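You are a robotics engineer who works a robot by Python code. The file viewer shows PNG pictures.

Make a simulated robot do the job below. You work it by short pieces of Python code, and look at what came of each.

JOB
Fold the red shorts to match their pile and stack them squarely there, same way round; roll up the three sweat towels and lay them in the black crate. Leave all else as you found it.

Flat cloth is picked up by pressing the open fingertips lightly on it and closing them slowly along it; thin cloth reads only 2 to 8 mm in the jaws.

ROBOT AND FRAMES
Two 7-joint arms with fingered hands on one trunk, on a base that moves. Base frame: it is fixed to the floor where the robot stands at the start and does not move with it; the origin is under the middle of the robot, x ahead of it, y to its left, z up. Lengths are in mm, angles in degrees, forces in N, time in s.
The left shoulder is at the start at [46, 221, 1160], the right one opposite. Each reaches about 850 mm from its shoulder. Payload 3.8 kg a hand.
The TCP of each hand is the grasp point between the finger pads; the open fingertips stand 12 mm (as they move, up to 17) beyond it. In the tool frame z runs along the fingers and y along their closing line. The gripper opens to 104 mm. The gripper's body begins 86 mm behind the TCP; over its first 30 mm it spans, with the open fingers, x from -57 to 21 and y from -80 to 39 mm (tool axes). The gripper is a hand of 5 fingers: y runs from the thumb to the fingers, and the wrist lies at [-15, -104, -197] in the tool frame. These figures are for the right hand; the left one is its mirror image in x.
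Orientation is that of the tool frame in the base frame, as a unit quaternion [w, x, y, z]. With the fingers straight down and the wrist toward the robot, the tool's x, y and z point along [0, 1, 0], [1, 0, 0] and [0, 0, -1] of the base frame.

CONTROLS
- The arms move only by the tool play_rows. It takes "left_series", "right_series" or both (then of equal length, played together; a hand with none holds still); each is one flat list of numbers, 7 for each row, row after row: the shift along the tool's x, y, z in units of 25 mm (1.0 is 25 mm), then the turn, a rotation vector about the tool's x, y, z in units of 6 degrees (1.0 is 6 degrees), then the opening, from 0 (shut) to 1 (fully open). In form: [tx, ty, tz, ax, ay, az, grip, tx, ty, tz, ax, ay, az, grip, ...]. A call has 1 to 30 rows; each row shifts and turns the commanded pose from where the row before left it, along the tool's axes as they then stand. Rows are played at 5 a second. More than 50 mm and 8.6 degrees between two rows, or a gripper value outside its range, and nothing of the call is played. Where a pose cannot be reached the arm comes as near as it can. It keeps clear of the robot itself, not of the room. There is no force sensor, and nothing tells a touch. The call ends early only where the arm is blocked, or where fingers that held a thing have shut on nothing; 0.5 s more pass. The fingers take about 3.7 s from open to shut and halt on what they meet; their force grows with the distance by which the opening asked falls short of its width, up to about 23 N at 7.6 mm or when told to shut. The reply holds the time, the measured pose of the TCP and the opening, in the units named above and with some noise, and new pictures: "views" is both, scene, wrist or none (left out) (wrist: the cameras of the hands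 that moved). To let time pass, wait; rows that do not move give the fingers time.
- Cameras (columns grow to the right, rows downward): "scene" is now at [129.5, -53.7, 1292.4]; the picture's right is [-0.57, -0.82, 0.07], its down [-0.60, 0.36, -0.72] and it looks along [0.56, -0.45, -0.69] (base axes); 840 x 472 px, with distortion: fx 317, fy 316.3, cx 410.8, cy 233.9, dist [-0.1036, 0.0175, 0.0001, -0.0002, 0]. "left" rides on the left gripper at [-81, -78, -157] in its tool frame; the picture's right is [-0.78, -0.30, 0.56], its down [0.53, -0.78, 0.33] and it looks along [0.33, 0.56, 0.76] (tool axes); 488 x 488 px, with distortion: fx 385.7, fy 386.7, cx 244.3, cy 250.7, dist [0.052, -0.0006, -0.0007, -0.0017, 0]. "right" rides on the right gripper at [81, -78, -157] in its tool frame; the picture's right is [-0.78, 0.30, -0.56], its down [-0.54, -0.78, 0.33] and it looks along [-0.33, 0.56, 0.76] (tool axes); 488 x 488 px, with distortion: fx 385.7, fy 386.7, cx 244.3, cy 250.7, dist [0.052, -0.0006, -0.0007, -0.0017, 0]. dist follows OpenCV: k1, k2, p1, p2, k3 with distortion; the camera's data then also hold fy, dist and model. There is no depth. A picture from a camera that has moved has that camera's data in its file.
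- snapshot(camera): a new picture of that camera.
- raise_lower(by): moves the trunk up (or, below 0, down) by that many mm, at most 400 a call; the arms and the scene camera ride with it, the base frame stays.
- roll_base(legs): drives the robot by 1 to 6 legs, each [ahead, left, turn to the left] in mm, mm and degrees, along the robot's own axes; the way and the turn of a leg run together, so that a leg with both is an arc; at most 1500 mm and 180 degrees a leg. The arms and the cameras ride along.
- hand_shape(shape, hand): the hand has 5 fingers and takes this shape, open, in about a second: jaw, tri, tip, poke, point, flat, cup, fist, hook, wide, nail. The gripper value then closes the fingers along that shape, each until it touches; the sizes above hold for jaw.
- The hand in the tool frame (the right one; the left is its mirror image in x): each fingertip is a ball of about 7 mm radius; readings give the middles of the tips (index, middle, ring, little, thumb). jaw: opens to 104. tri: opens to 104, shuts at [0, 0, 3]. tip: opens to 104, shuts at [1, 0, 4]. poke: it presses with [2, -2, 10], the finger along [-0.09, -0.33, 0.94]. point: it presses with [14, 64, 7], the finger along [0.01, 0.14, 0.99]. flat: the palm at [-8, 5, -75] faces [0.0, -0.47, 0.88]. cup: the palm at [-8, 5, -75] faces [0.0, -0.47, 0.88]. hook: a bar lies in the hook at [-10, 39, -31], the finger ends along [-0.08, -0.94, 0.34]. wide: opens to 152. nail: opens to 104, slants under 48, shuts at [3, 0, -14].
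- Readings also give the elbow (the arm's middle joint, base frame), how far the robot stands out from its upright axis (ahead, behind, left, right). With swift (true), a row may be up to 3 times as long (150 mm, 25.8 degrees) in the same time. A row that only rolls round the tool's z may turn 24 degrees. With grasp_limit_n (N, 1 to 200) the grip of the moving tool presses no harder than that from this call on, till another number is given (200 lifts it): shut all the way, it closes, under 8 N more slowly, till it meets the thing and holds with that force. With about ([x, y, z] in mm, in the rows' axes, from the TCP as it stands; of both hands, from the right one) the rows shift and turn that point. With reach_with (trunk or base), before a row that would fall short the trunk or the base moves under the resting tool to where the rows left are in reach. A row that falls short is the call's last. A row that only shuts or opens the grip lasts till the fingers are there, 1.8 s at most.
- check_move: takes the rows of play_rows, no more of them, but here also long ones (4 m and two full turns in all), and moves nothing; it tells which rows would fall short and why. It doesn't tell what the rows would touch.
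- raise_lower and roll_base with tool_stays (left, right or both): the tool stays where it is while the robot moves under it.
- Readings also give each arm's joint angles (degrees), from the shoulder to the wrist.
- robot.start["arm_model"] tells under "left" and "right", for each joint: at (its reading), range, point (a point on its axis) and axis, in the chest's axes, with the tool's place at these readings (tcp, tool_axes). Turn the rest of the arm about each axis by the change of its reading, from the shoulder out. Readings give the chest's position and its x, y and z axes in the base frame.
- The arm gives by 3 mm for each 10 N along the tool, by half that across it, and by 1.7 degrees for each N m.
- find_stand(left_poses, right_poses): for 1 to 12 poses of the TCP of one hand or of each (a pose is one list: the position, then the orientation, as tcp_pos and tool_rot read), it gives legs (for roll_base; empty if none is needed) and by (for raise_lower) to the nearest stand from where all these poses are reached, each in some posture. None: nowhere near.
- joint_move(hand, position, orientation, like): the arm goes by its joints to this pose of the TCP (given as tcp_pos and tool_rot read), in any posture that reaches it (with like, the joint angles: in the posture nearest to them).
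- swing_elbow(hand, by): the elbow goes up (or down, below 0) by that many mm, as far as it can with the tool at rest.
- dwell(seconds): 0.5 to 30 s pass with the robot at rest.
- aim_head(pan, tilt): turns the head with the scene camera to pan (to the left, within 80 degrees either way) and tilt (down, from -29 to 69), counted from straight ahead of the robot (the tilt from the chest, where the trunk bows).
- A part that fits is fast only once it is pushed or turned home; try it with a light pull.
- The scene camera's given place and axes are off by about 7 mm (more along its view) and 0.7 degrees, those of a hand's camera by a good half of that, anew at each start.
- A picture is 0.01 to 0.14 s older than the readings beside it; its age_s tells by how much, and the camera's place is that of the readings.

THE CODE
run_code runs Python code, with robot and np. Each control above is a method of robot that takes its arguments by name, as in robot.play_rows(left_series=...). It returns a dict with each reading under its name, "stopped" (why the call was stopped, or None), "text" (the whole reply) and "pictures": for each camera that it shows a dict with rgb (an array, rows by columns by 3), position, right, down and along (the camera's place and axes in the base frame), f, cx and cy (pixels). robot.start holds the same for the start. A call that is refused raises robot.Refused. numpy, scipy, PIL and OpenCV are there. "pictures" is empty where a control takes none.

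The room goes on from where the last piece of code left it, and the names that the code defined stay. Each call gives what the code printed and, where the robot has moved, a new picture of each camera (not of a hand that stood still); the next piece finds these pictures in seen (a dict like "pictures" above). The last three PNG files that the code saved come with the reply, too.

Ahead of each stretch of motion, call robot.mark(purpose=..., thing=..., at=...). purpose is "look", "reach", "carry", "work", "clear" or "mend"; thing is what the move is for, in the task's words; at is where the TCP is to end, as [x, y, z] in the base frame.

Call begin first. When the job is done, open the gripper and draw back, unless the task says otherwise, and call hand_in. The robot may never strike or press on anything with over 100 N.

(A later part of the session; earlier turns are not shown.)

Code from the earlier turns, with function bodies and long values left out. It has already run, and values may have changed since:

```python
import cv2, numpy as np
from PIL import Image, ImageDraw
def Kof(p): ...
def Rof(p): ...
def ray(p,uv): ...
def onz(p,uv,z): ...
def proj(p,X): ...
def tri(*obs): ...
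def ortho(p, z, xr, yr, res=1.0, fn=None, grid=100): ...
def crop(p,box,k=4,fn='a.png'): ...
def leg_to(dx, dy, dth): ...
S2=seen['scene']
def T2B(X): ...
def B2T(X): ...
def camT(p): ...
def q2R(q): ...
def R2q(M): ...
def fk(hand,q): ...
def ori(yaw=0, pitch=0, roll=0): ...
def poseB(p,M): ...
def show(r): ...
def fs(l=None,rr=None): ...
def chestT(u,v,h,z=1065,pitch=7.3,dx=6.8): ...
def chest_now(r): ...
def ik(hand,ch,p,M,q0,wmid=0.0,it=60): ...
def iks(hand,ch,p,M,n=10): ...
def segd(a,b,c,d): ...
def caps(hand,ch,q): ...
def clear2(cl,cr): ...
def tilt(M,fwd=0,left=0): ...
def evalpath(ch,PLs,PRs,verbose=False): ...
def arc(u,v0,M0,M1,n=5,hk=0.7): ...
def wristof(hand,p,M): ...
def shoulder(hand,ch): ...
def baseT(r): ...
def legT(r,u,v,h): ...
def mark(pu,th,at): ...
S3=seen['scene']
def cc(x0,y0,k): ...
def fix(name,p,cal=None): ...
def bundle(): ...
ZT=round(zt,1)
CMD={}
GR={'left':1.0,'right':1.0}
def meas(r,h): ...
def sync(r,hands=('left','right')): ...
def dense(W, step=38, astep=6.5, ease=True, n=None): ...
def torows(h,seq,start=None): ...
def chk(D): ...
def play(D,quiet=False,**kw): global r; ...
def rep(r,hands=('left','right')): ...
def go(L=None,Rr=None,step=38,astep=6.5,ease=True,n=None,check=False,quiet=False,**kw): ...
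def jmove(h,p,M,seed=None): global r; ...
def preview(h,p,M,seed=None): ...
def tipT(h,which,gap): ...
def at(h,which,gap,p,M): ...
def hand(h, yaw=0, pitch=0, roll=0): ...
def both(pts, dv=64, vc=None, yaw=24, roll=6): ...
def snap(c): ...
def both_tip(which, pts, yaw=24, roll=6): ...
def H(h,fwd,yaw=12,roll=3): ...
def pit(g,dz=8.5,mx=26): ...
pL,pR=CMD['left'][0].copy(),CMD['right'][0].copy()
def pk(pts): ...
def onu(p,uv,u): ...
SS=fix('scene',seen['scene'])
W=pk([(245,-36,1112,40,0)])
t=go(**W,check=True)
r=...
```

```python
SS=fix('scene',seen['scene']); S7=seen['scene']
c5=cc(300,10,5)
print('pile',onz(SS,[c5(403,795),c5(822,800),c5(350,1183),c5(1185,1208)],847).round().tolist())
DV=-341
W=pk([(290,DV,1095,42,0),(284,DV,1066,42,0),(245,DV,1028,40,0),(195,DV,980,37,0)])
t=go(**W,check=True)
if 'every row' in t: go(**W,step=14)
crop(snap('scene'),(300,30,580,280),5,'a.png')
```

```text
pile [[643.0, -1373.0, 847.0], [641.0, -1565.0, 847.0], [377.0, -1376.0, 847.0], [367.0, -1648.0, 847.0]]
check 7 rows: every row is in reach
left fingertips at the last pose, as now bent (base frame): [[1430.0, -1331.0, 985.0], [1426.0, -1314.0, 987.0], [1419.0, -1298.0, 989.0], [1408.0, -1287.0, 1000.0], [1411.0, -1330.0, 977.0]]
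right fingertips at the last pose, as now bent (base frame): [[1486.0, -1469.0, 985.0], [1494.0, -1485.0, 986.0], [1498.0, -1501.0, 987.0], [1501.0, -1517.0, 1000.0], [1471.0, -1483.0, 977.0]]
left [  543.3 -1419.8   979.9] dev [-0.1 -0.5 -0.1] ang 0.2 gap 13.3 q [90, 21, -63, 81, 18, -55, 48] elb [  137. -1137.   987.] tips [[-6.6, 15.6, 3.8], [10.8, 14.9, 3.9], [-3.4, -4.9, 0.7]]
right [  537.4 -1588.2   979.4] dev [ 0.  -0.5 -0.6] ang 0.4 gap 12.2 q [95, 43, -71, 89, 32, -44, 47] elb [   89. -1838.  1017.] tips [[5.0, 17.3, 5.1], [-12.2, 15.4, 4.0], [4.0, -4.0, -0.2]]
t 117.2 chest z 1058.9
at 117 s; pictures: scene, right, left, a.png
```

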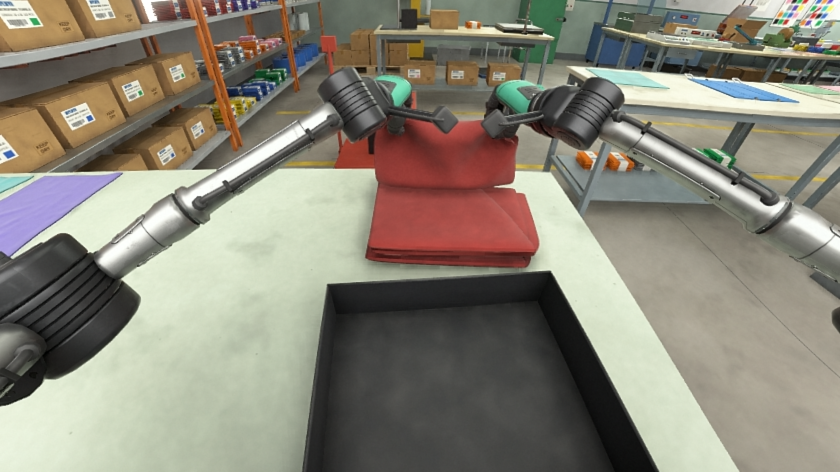

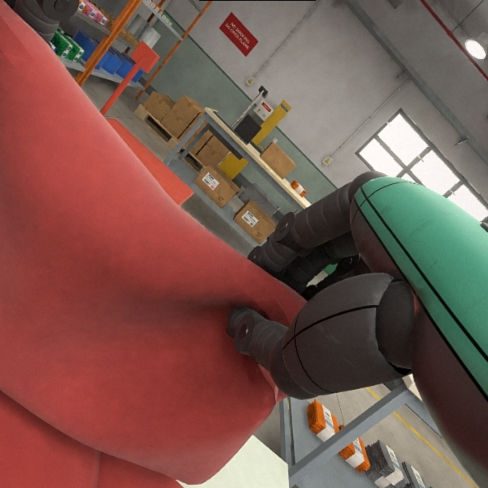

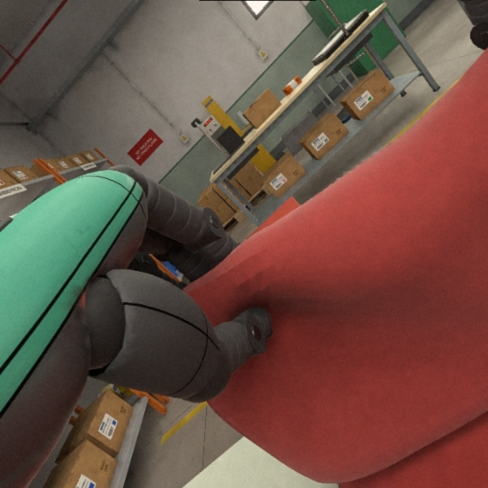

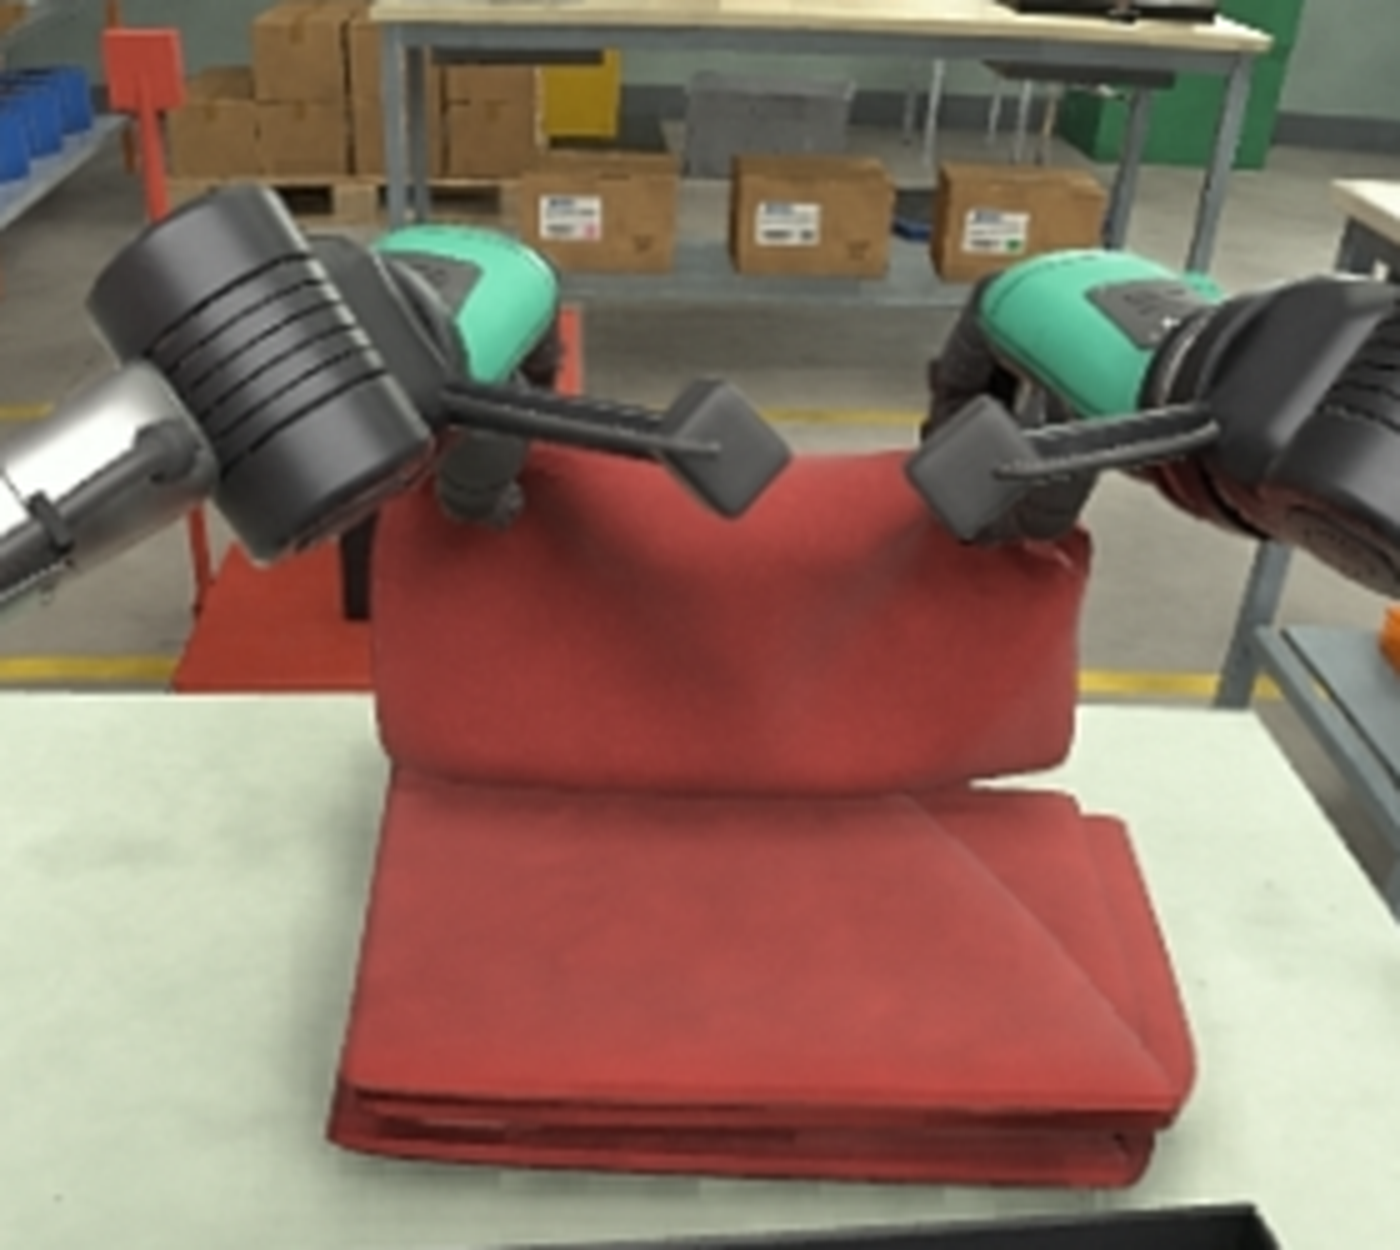

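```python
DV=-344
W=pk([(135,DV,922,32,0),(88,DV,882,27,0),(73,DV,867,24,0)])
t=go(**W,check=True)
if 'every row' in t: go(**W,step=14)
crop(snap('scene'),(300,100,580,290),5,'a.png')
a=ortho(fix('left',snap('left')),862,(300,600),(-1700,-1330),0.6,None,50)
b=ortho(fix('right',snap('right')),862,(300,600),(-1700,-1330),0.6,None,50)
Image.fromarray(np.hstack([a,b])).save('b.png')
```

```text
check 6 rows: every row is in reach
left fingertips at the last pose, as now bent (base frame): [[1320.0, -1382.0, 869.0], [1317.0, -1365.0, 870.0], [1309.0, -1349.0, 872.0], [1301.0, -1337.0, 884.0], [1300.0, -1382.0, 865.0]]
right fingertips at the last pose, as now bent (base frame): [[1376.0, -1520.0, 869.0], [1384.0, -1536.0, 869.0], [1388.0, -1551.0, 871.0], [1394.0, -1566.0, 884.0], [1360.0, -1534.0, 865.0]]
left [  421.  -1422.5   869.9] dev [-0.4 -0.2  2.9] ang 0.5 gap 12.2 q [77, 31, -65, 106, 18, -70, 57] elb [  102. -1091.   936.] tips [[-4.6, 14.9, 3.5], [10.8, 14.9, 3.9], [-1.8, -6.4, 1.0]]
right [  415.7 -1591.2   870.4] dev [ 0.3 -0.5  3.4] ang 0.4 gap 11.5 q [86, 57, -75, 114, 31, -53, 57] elb [   33. -1889.   996.] tips [[6.1, 16.6, 5.2], [-12.2, 15.4, 4.0], [3.4, -5.5, -0.2]]
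t 120.7 chest z 1058.8
at 121 s; pictures: scene, right, left, a.png, b.png
```

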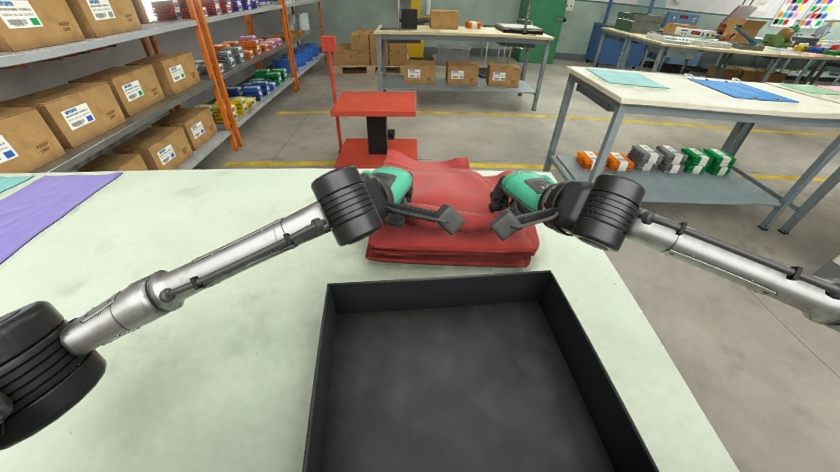

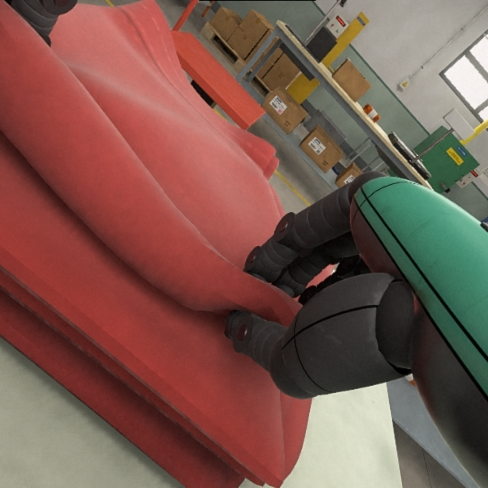

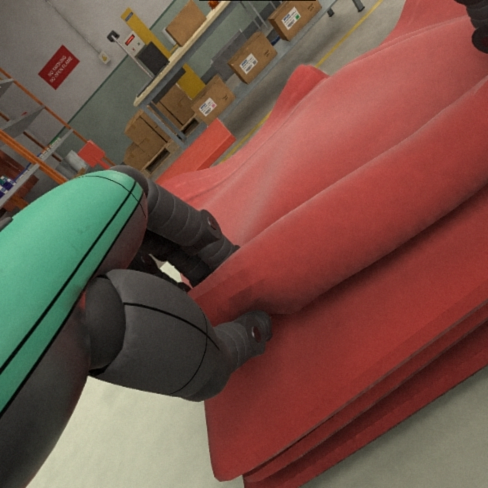

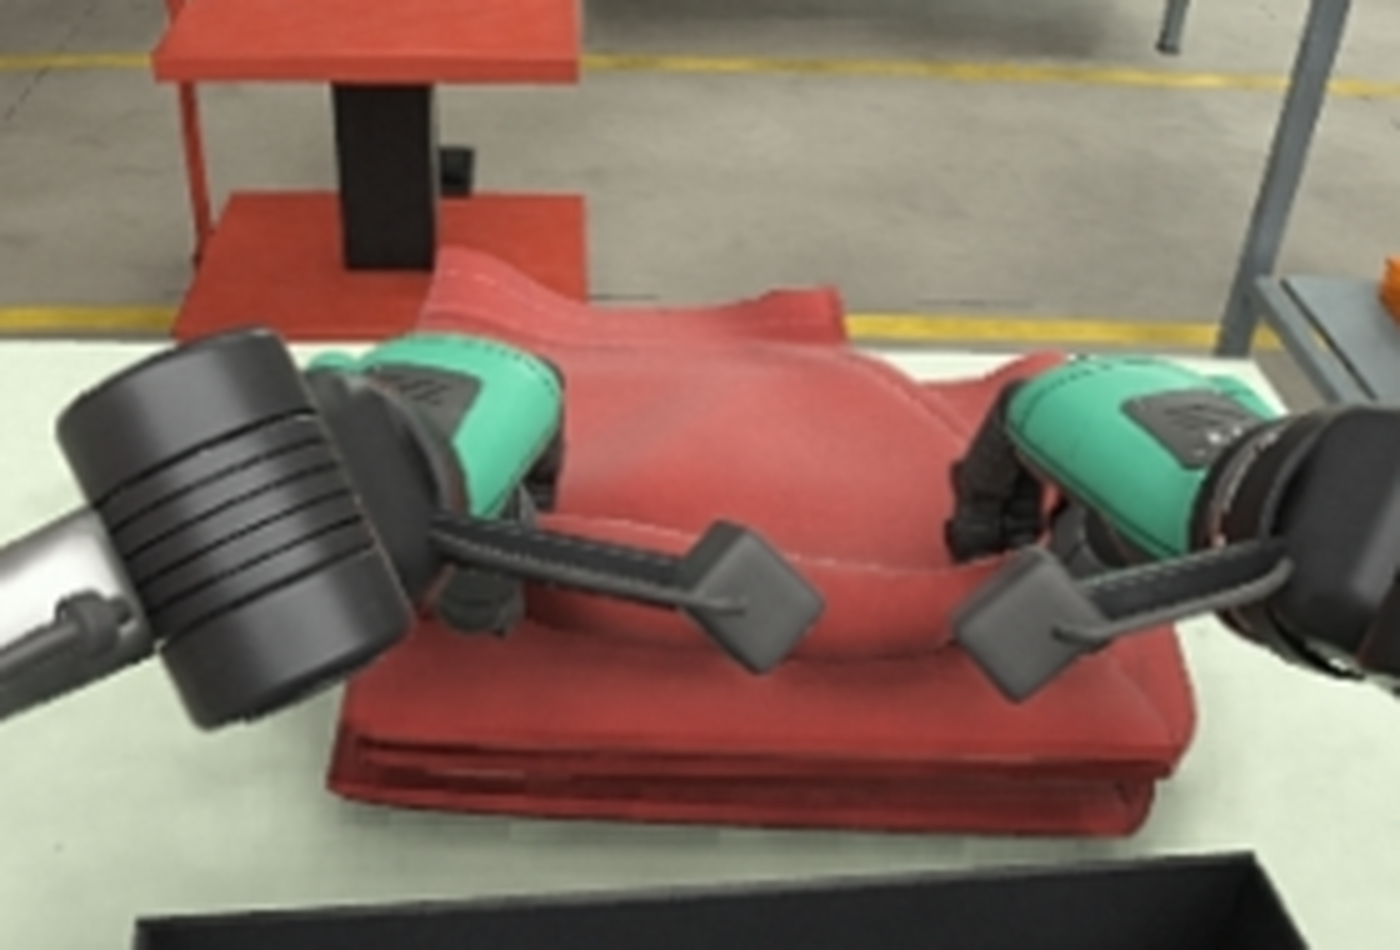

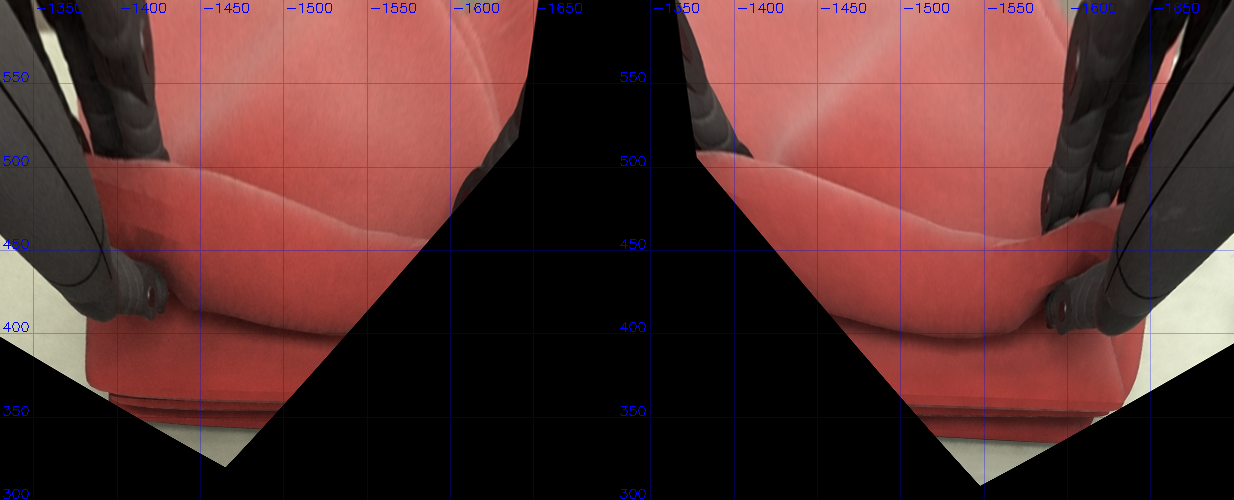

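```python
mark('clear','red shorts on their pile',[380,-1507,950])
fl=CMD['left'][0]+CMD['left'][1]@tipT('left','mid',14); fr=CMD['right'][0]+CMD['right'][1]@tipT('right','mid',14); print(fl,fr)
GR['left']=GR['right']=8/104
L=[];Rr=[]
for g,dz in ((22,3.5),(40,5),(60,7)):
    L.append(at('left','mid',g,fl+[-2,0,dz],H('left',pit(g,10,24)))); Rr.append(at('right','mid',g,fr+[-2,0,dz],H('right',pit(g,10,24))))
L.append(at('left','mid',64,fl+[-14,0,70],H('left',10))); Rr.append(at('right','mid',64,fr+[-14,0,70],H('right',10)))
t=go(L=L,Rr=Rr,check=True)
if 'every row' in t: go(L=L,Rr=Rr,step=24,ease=False)
crop(snap('scene'),(300,100,580,290),5,'a.png')
```

```text
[  436.  -1423.    869.1] [  430.  -1590.    869.1]
check 13 rows: every row is in reach
left fingertips at the last pose, as now bent (base frame): [[1282.0, -1391.0, 935.0], [1279.0, -1375.0, 934.0], [1273.0, -1359.0, 937.0], [1267.0, -1345.0, 949.0], [1261.0, -1392.0, 934.0]]
right fingertips at the last pose, as now bent (base frame): [[1342.0, -1540.0, 934.0], [1351.0, -1556.0, 934.0], [1356.0, -1572.0, 936.0], [1364.0, -1585.0, 949.0], [1325.0, -1555.0, 935.0]]
left [  382.9 -1417.1   936.4] dev [-0.3  0.   0.1] ang 0.2 gap 62.6 q [87, 29, -59, 105, 42, -86, 50] elb [  121. -1100.   980.] tips [[-6.0, 39.1, 3.2], [11.2, 37.9, 3.8], [0.0, -39.1, 2.7]]
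right [  376.8 -1596.8   936.1] dev [-0.4 -0.9 -0.2] ang 0.4 gap 63.4 q [96, 56, -69, 113, 60, -69, 45] elb [   41. -1888.  1032.] tips [[6.2, 38.2, 3.4], [-11.1, 38.7, 3.0], [0.0, -40.7, 2.9]]
t 124.2 chest z 1058.8
at 124 s; pictures: scene, right, left, a.png
```

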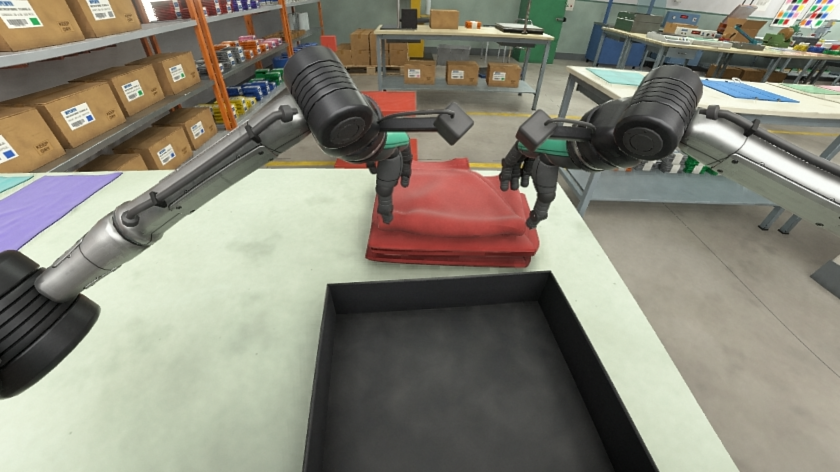

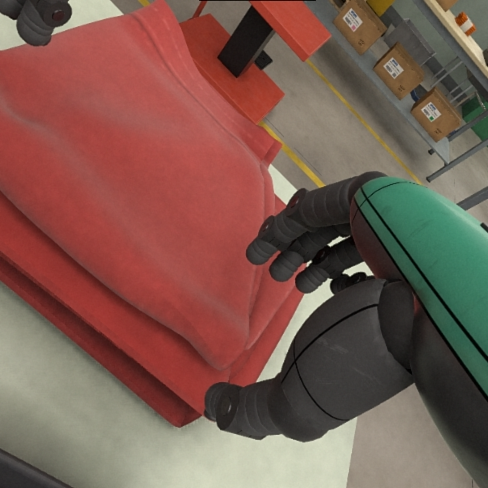

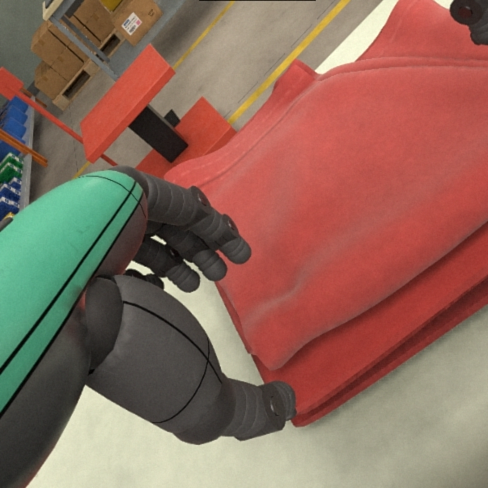

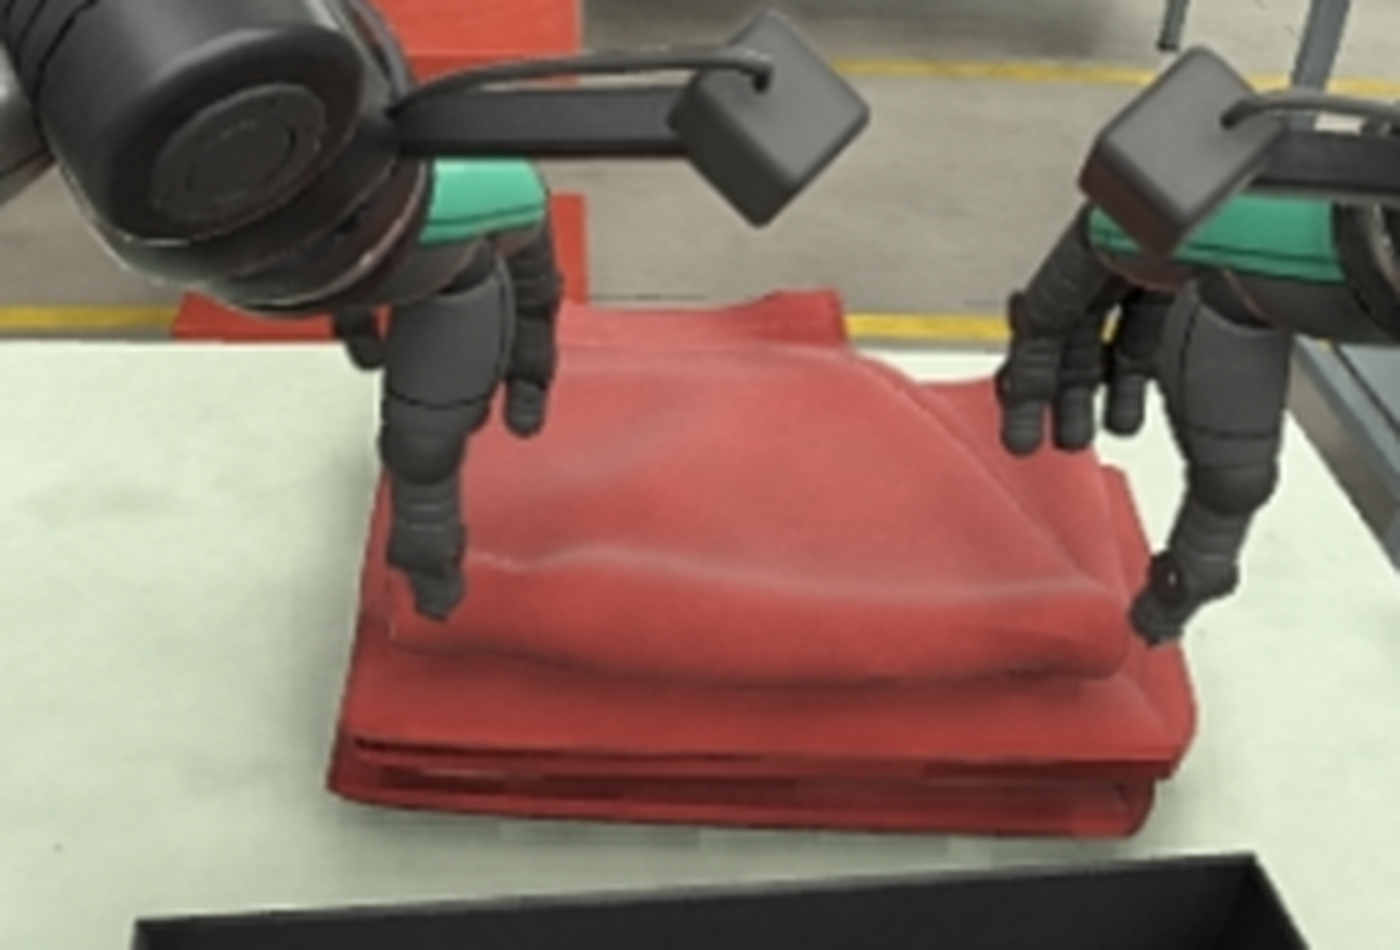

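```python
S8,L8,R8=seen['scene'],seen['left'],seen['right']
a=ortho(fix('left',L8),866,(330,730),(-1720,-1330),0.6,None,50)
b=ortho(fix('right',R8),866,(330,730),(-1720,-1330),0.6,None,50)
Image.fromarray(np.hstack([a,b])).save('a.png')
crop(L8,(150,0,488,440),3,'b.png'); crop(R8,(0,0,330,440),3,'c.png')
c5=cc(300,100,5)
print('waist R',tri((fix('scene',S8),c5(836,290)),(fix('left',L8),(297,60)),(fix('right',R8),(282,145))))
```

```text
waist R (array([  645.6, -1570.1,   874.2]), [1.4, 1.0, 0.7])
at 124 s; pictures: a.png, b.png, c.png
```

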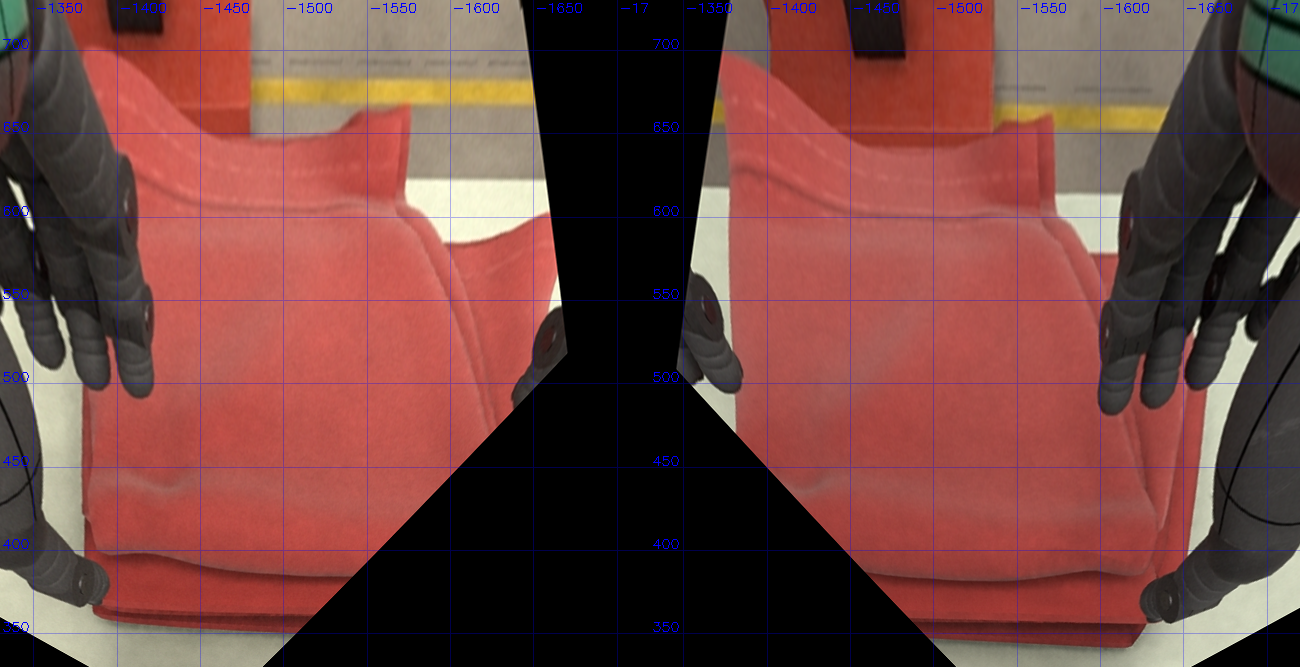

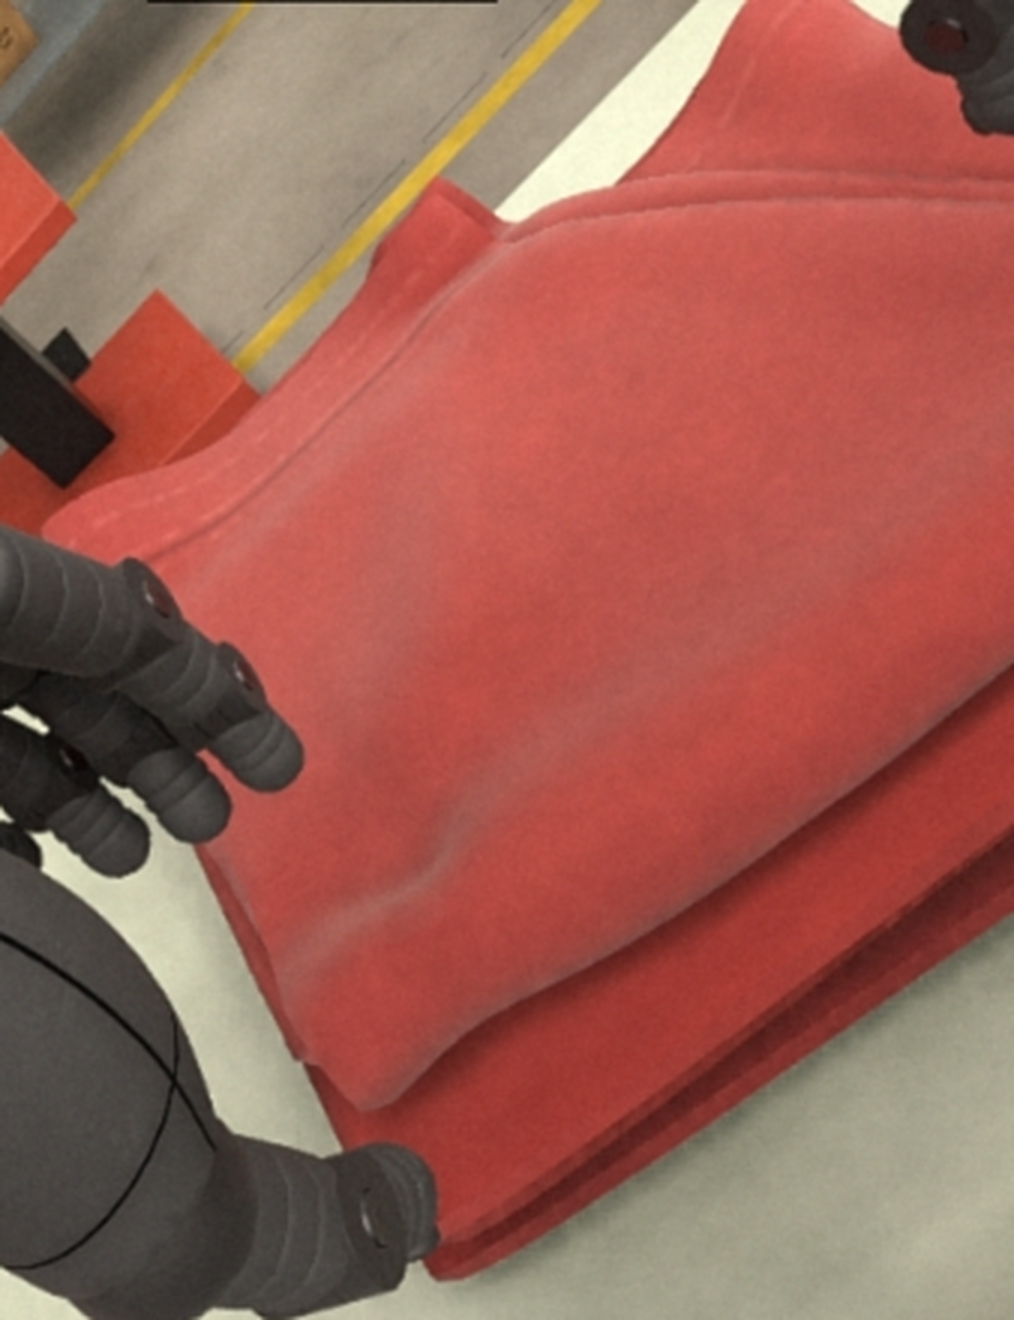

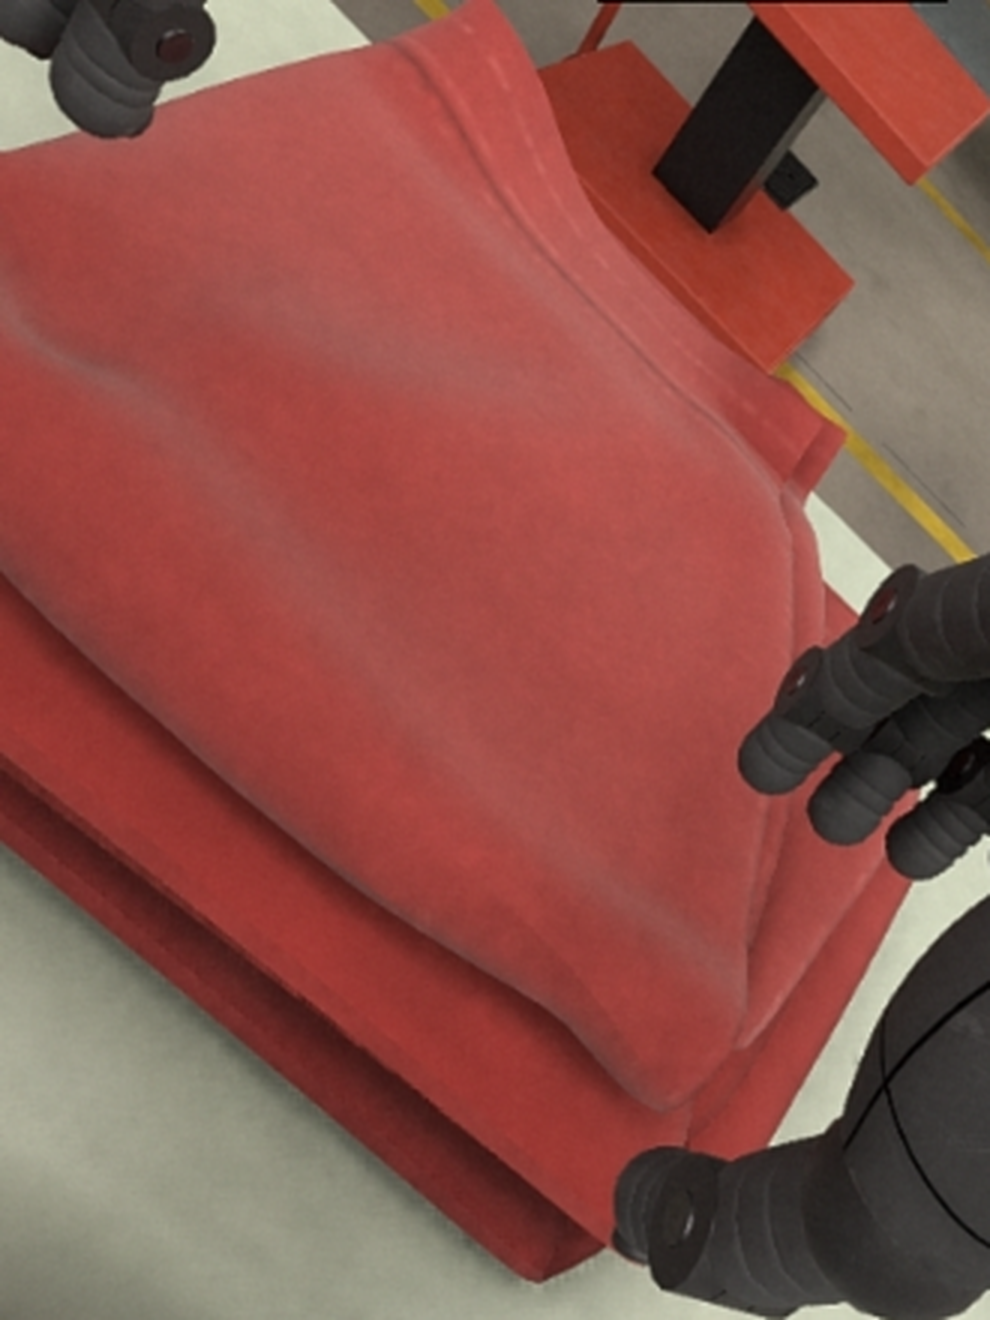

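```python
s8,l8,r8=fix('scene',S8),fix('left',L8),fix('right',R8)
lc=cc(150,0,3); rc=cc(0,0,3)
print('crease',tri((s8,c5(535,566)),(l8,lc(425,882)),(r8,rc(110,375))))
print('fold L',tri((s8,c5(398,645)),(l8,lc(362,1106))))
print('fold R',tri((s8,c5(1118,668)),(r8,rc(662,1108))))
print('waist L',tri((fix('scene',seen['scene']),c5(445,246)),(r8,rc(485,0))))
print('pile NL',tri((s8,c5(345,728)),(l8,lc(440,1245))))
```

```text
crease (array([  435.5, -1433.9,   870.4]), [2.1, 5.4, 3.5])
fold L (array([  401.2, -1389.8,   865. ]), [1.4, 1.4])
fold R (array([  384.7, -1624.5,   869.7]), [0.7, 0.7])
waist L (array([  637.3, -1394.6,   895.6]), [1.7, 1.7])
pile NL (array([  379.1, -1377.4,   844. ]), [4.0, 4.0])
at 124 s; pictures: none, as the robot has not moved
```

```python
mark('work','red shorts, smooth the fold',[375,-1507,872])
L=[at('left','mid',64,p,H('left',6)) for p in ([428,-1423,895],[426,-1423,875],[409,-1423,873],[400,-1423,905],[385,-1400,965])]
Rr=[at('right','mid',64,p,H('right',6)) for p in ([418,-1590,895],[416,-1590,875],[402,-1590,873],[394,-1590,905],[380,-1610,965])]
t=go(L=L,Rr=Rr,check=True)
if 'every row' in t: go(L=L,Rr=Rr,step=16)
crop(snap('scene'),(300,100,580,290),5,'a.png')
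a=ortho(fix('left',snap('left')),864,(330,730),(-1720,-1330),0.6,None,50)
b=ortho(fix('right',snap('right')),864,(330,730),(-1720,-1330),0.6,None,50)
Image.fromarray(np.hstack([a,b])).save('b.png')
```

```text
check 7 rows: every row is in reach
left fingertips at the last pose, as now bent (base frame): [[1263.0, -1380.0, 965.0], [1259.0, -1364.0, 964.0], [1256.0, -1347.0, 968.0], [1254.0, -1332.0, 979.0], [1185.0, -1389.0, 957.0]]
right fingertips at the last pose, as now bent (base frame): [[1335.0, -1560.0, 965.0], [1345.0, -1574.0, 965.0], [1355.0, -1588.0, 967.0], [1364.0, -1600.0, 979.0], [1275.0, -1610.0, 957.0]]
left [  345.  -1394.3   964.8] dev [-1.1 -0.2 -0.2] ang 0.2 gap 63.4 q [88, 32, -54, 111, 49, -93, 50] elb [  116. -1083.   989.] tips [[-6.0, 39.1, 3.2], [10.9, 38.6, 3.9], [-0.6, -40.4, 3.4]]
right [  340.6 -1616.7   965.3] dev [-0.6 -0.8  0.3] ang 0.4 gap 63.4 q [101, 61, -68, 116, 69, -75, 43] elb [   23. -1902.  1048.] tips [[6.2, 38.2, 3.4], [-10.9, 39.3, 3.1], [0.0, -40.7, 2.9]]
t 127.4 chest z 1058.4
at 127 s; pictures: scene, right, left, a.png, b.png
```

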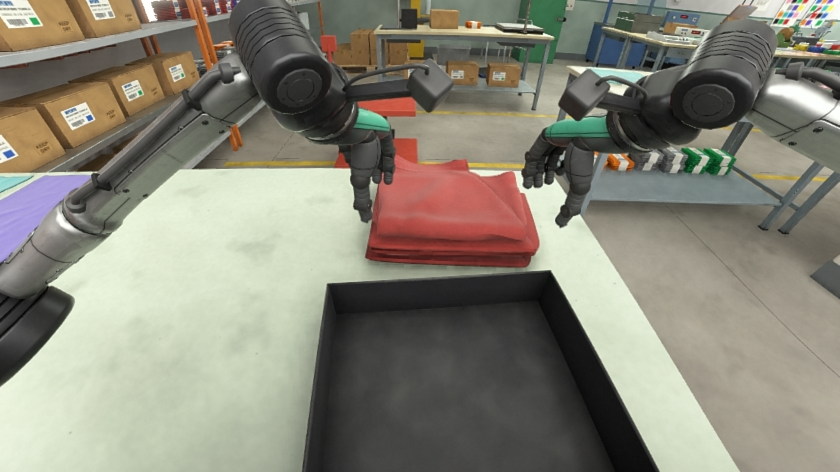

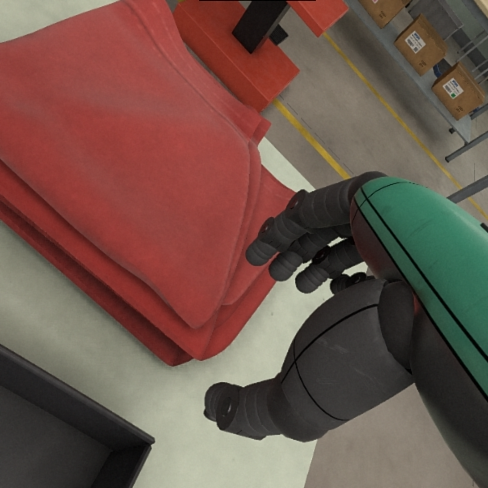

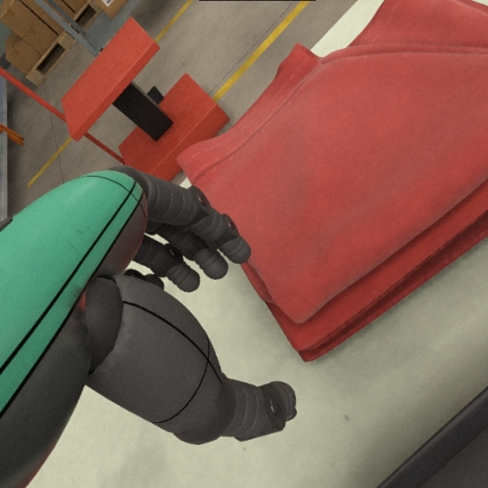

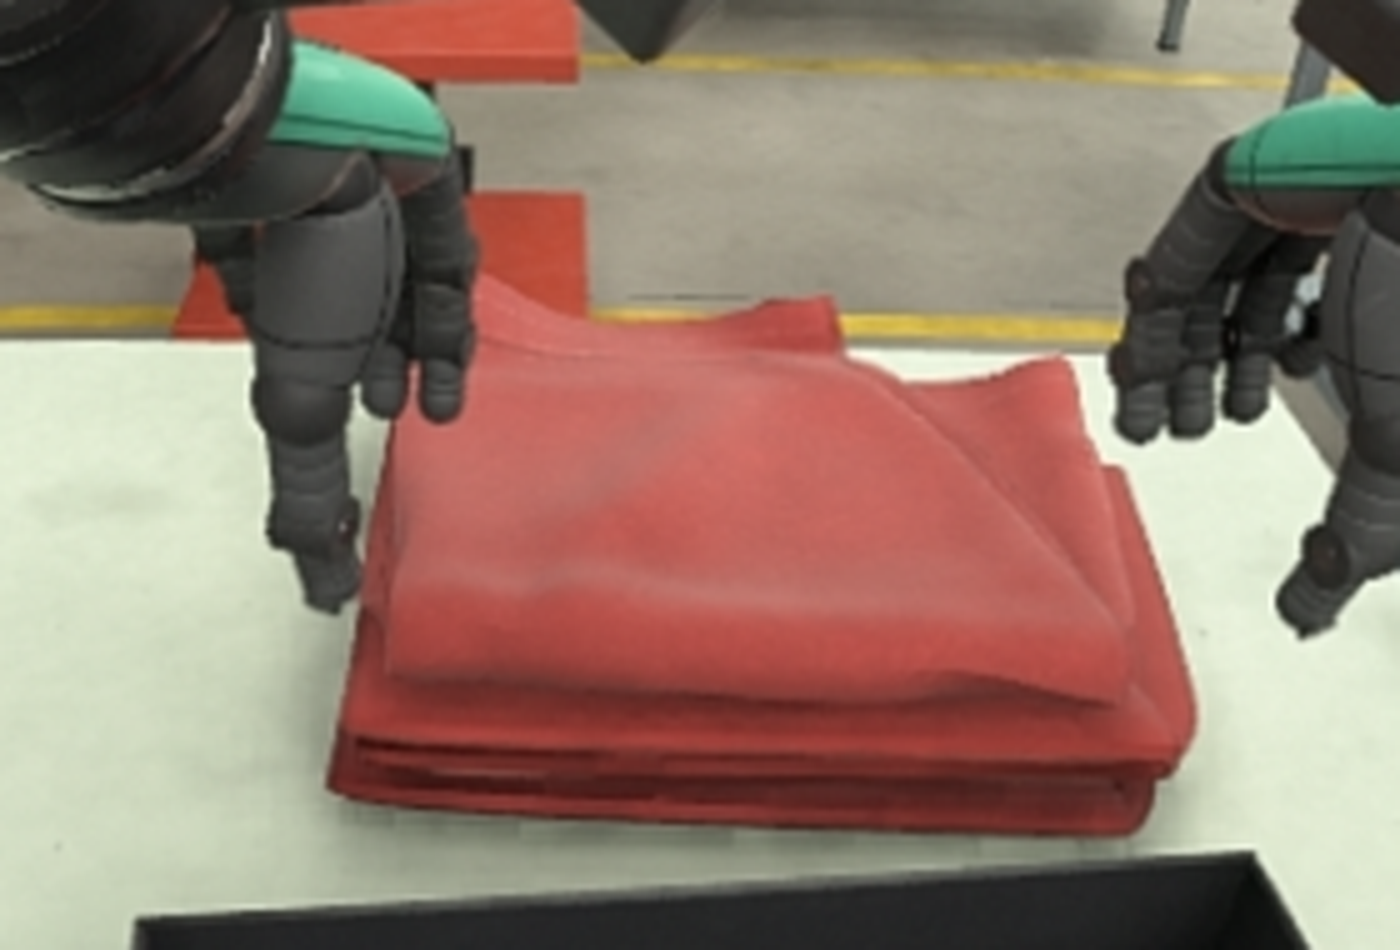

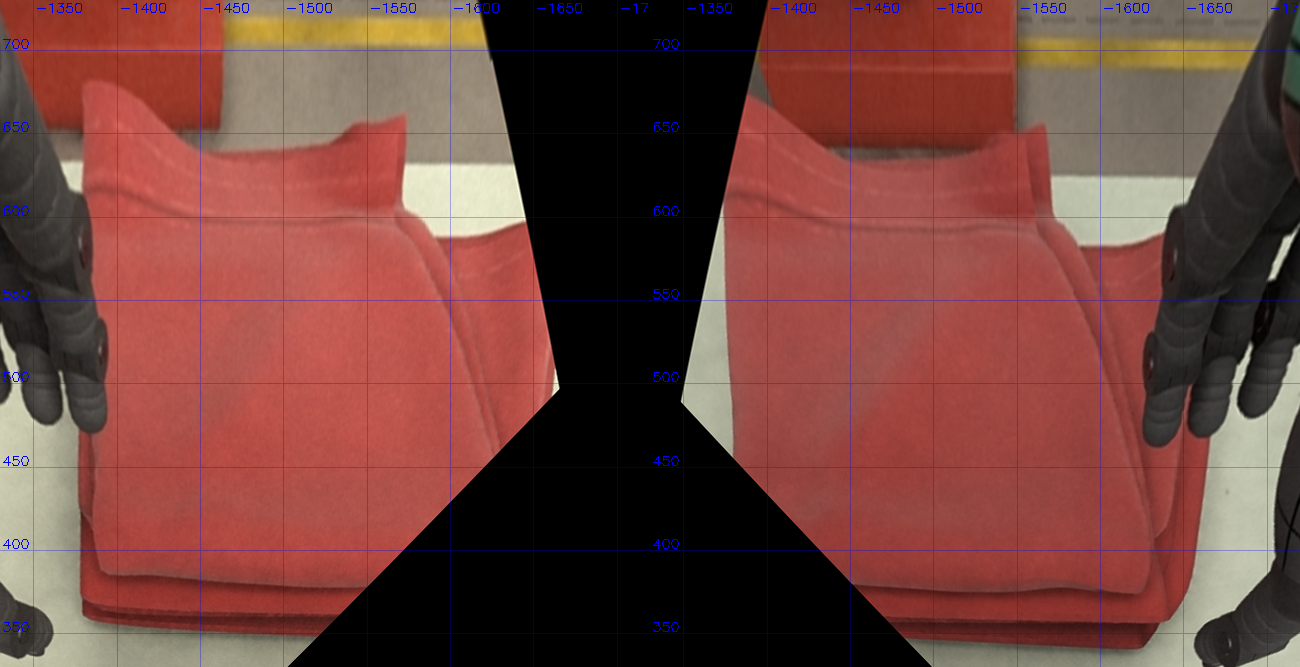

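```python
mark('reach','purple sweat towel',[335,-530,820])
r=robot.roll_base(legs=[legT(r,-262,-535,0)]); show(r); sync(r)
r=robot.aim_head(pan=0,tilt=36)
S9=r['pictures']['scene']
a=ortho(fix('scene',S9),ZT+3,(-30,760),(-800,30),0.8,'a.png',50)
```

```text
left [ 308.6 -499.5  964.9] gap 63.4 z [  9.3  -4.9 -99.4] y [ 97.3 -20.5  10.1] q [88.2, 32.1, -53.9, 110.6, 49.4, -93.3, 50.4] elb [  77.9 -188.3  989. ]
right [ 304.9 -721.3  964.6] gap 63.4 z [  9.2   4.8 -99.5] y [97.1 21.8 10.1] q [101.2, 61.1, -67.8, 116.1, 69.1, -74.6, 42.8] elb [  -11.2 -1007.7  1047.9]
base [-258.9 -543.8] 0.0 chest [-214.7 -544.9 1058.4] pitch 15.1 trunk [-138.0, 318.0] t 132.4 stopped None
at 134 s; pictures: scene, right, left, a.png
```

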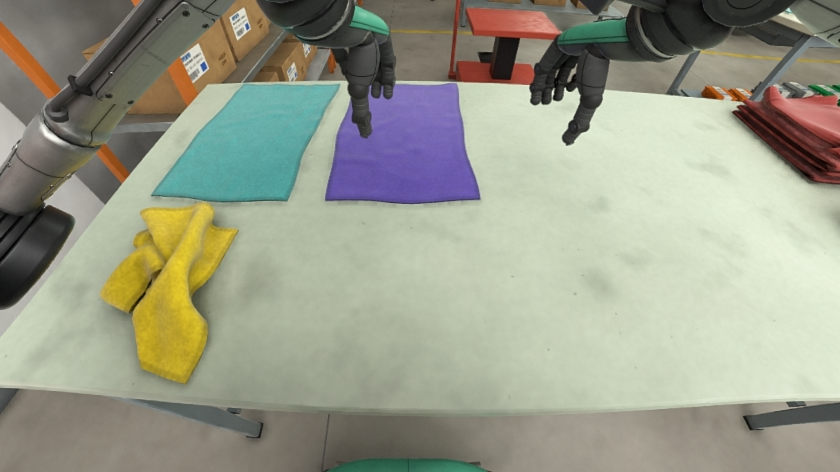

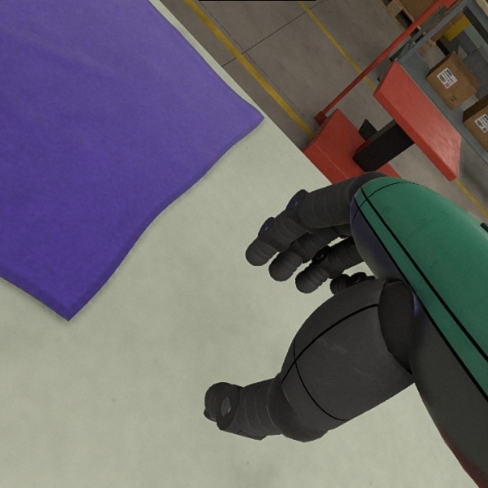

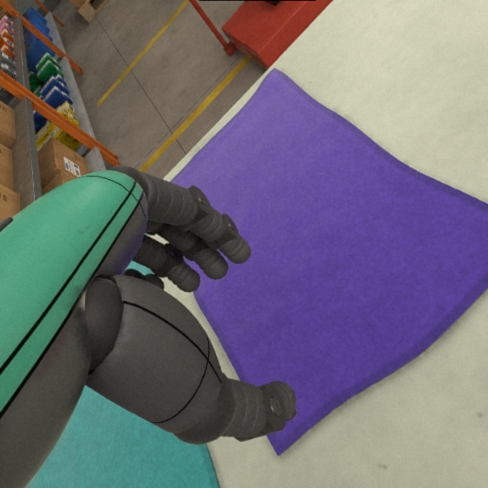

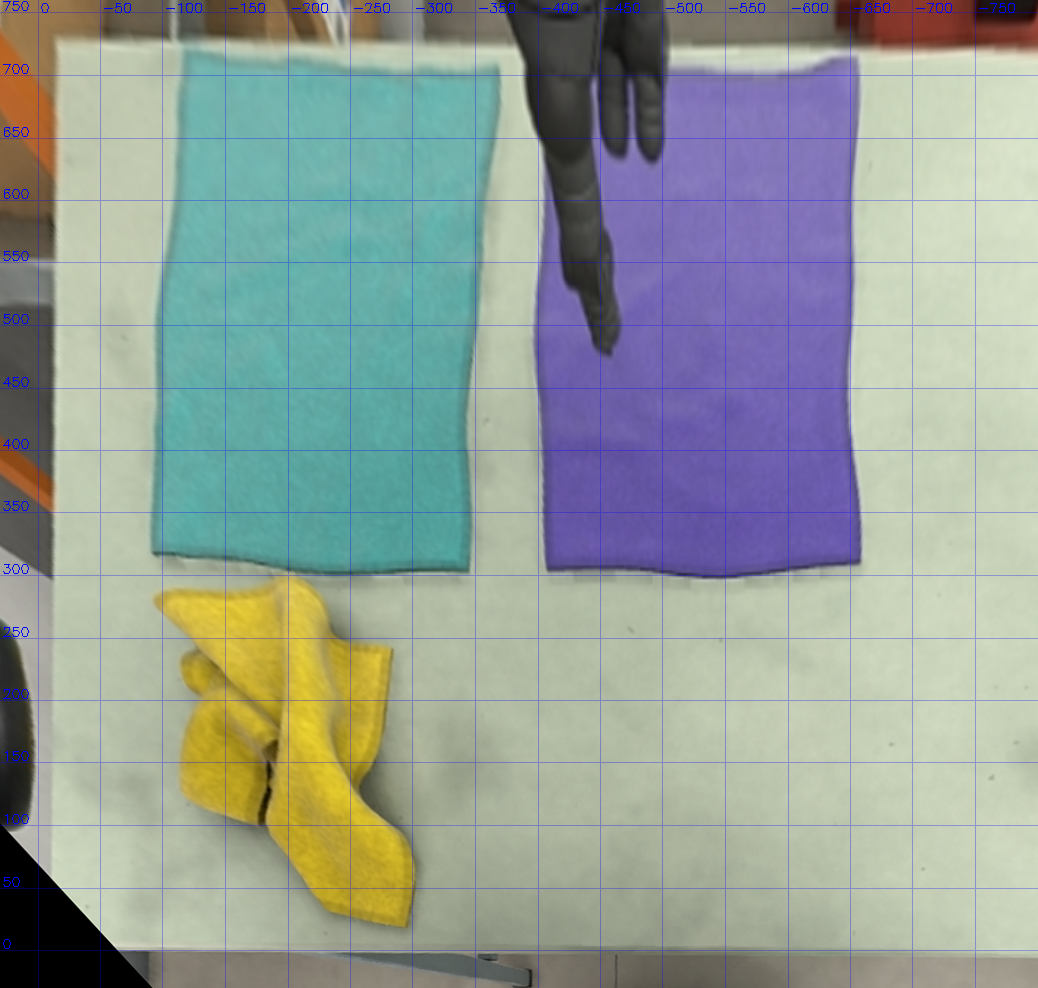

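```python
def two(which,pts,yaw=12,roll=3,du=(0,0),dz=(0,0)):
    # pts: (u, v centre, half spacing, z, forward pitch, gap) of the named tip's middle, or of the TCP
    L=[];Rr=[]
    for u,v,dv,z,f,g in pts:
        for h,lst,sg,i in (('left',L,1,0),('right',Rr,-1,1)):
            p=[u+du[i],v+sg*dv,z+dz[i]]; M=H(h,f,yaw,roll)
            lst.append((np.array(p,float),M,g) if which=='tcp' else at(h,which,g,p,M))
    return dict(L=L,Rr=Rr)
def run(W,**kw):
    t=robot_check(W)
    if t: return go(**W,**kw)
def robot_check(W):
    D=dense({k:v for k,v in (('left',W.get('L')),('right',W.get('Rr'))) if v})
    N=len(next(iter(D.values()))); idx=np.unique(np.round(np.linspace(0,N-1,min(N,30))).astype(int))
    t=robot.check_move(**{h+'_series':torows(h,[D[h][i] for i in idx]) for h in D})['text']
    if 'every row is in reach' in t: return True
    print('NOT PLAYED:',t); return False
VP=-532
W=two('thumb',[(310,VP,93,850,2.2,42),(312,VP,93,811.5,2.2,42)],du=(0,2),dz=(-0.7,0))
run(W,step=24)
```

```text
left [ 338.7 -443.5  817.5] dev [-0.6  1.1  2.6] ang 0.2 gap 43.2 q [72, 41, -57, 106, 43, -75, 44] elb [  31. -151.  932.] tips [[-5.5, 27.7, 3.6], [10.4, 28.2, 5.0], [0.1, -28.6, 1.4]]
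right [ 341.  -618.5  818.8] dev [-0.3  0.8  3.2] ang 0.3 gap 42.1 q [90, 42, -78, 104, 50, -67, 55] elb [  53. -938.  993.] tips [[5.7, 28.2, 4.0], [-11.8, 28.6, 4.2], [0.2, -29.4, 2.9]]
t 136.0 chest z 1059.2
at 136 s; pictures: scene, right, left
```

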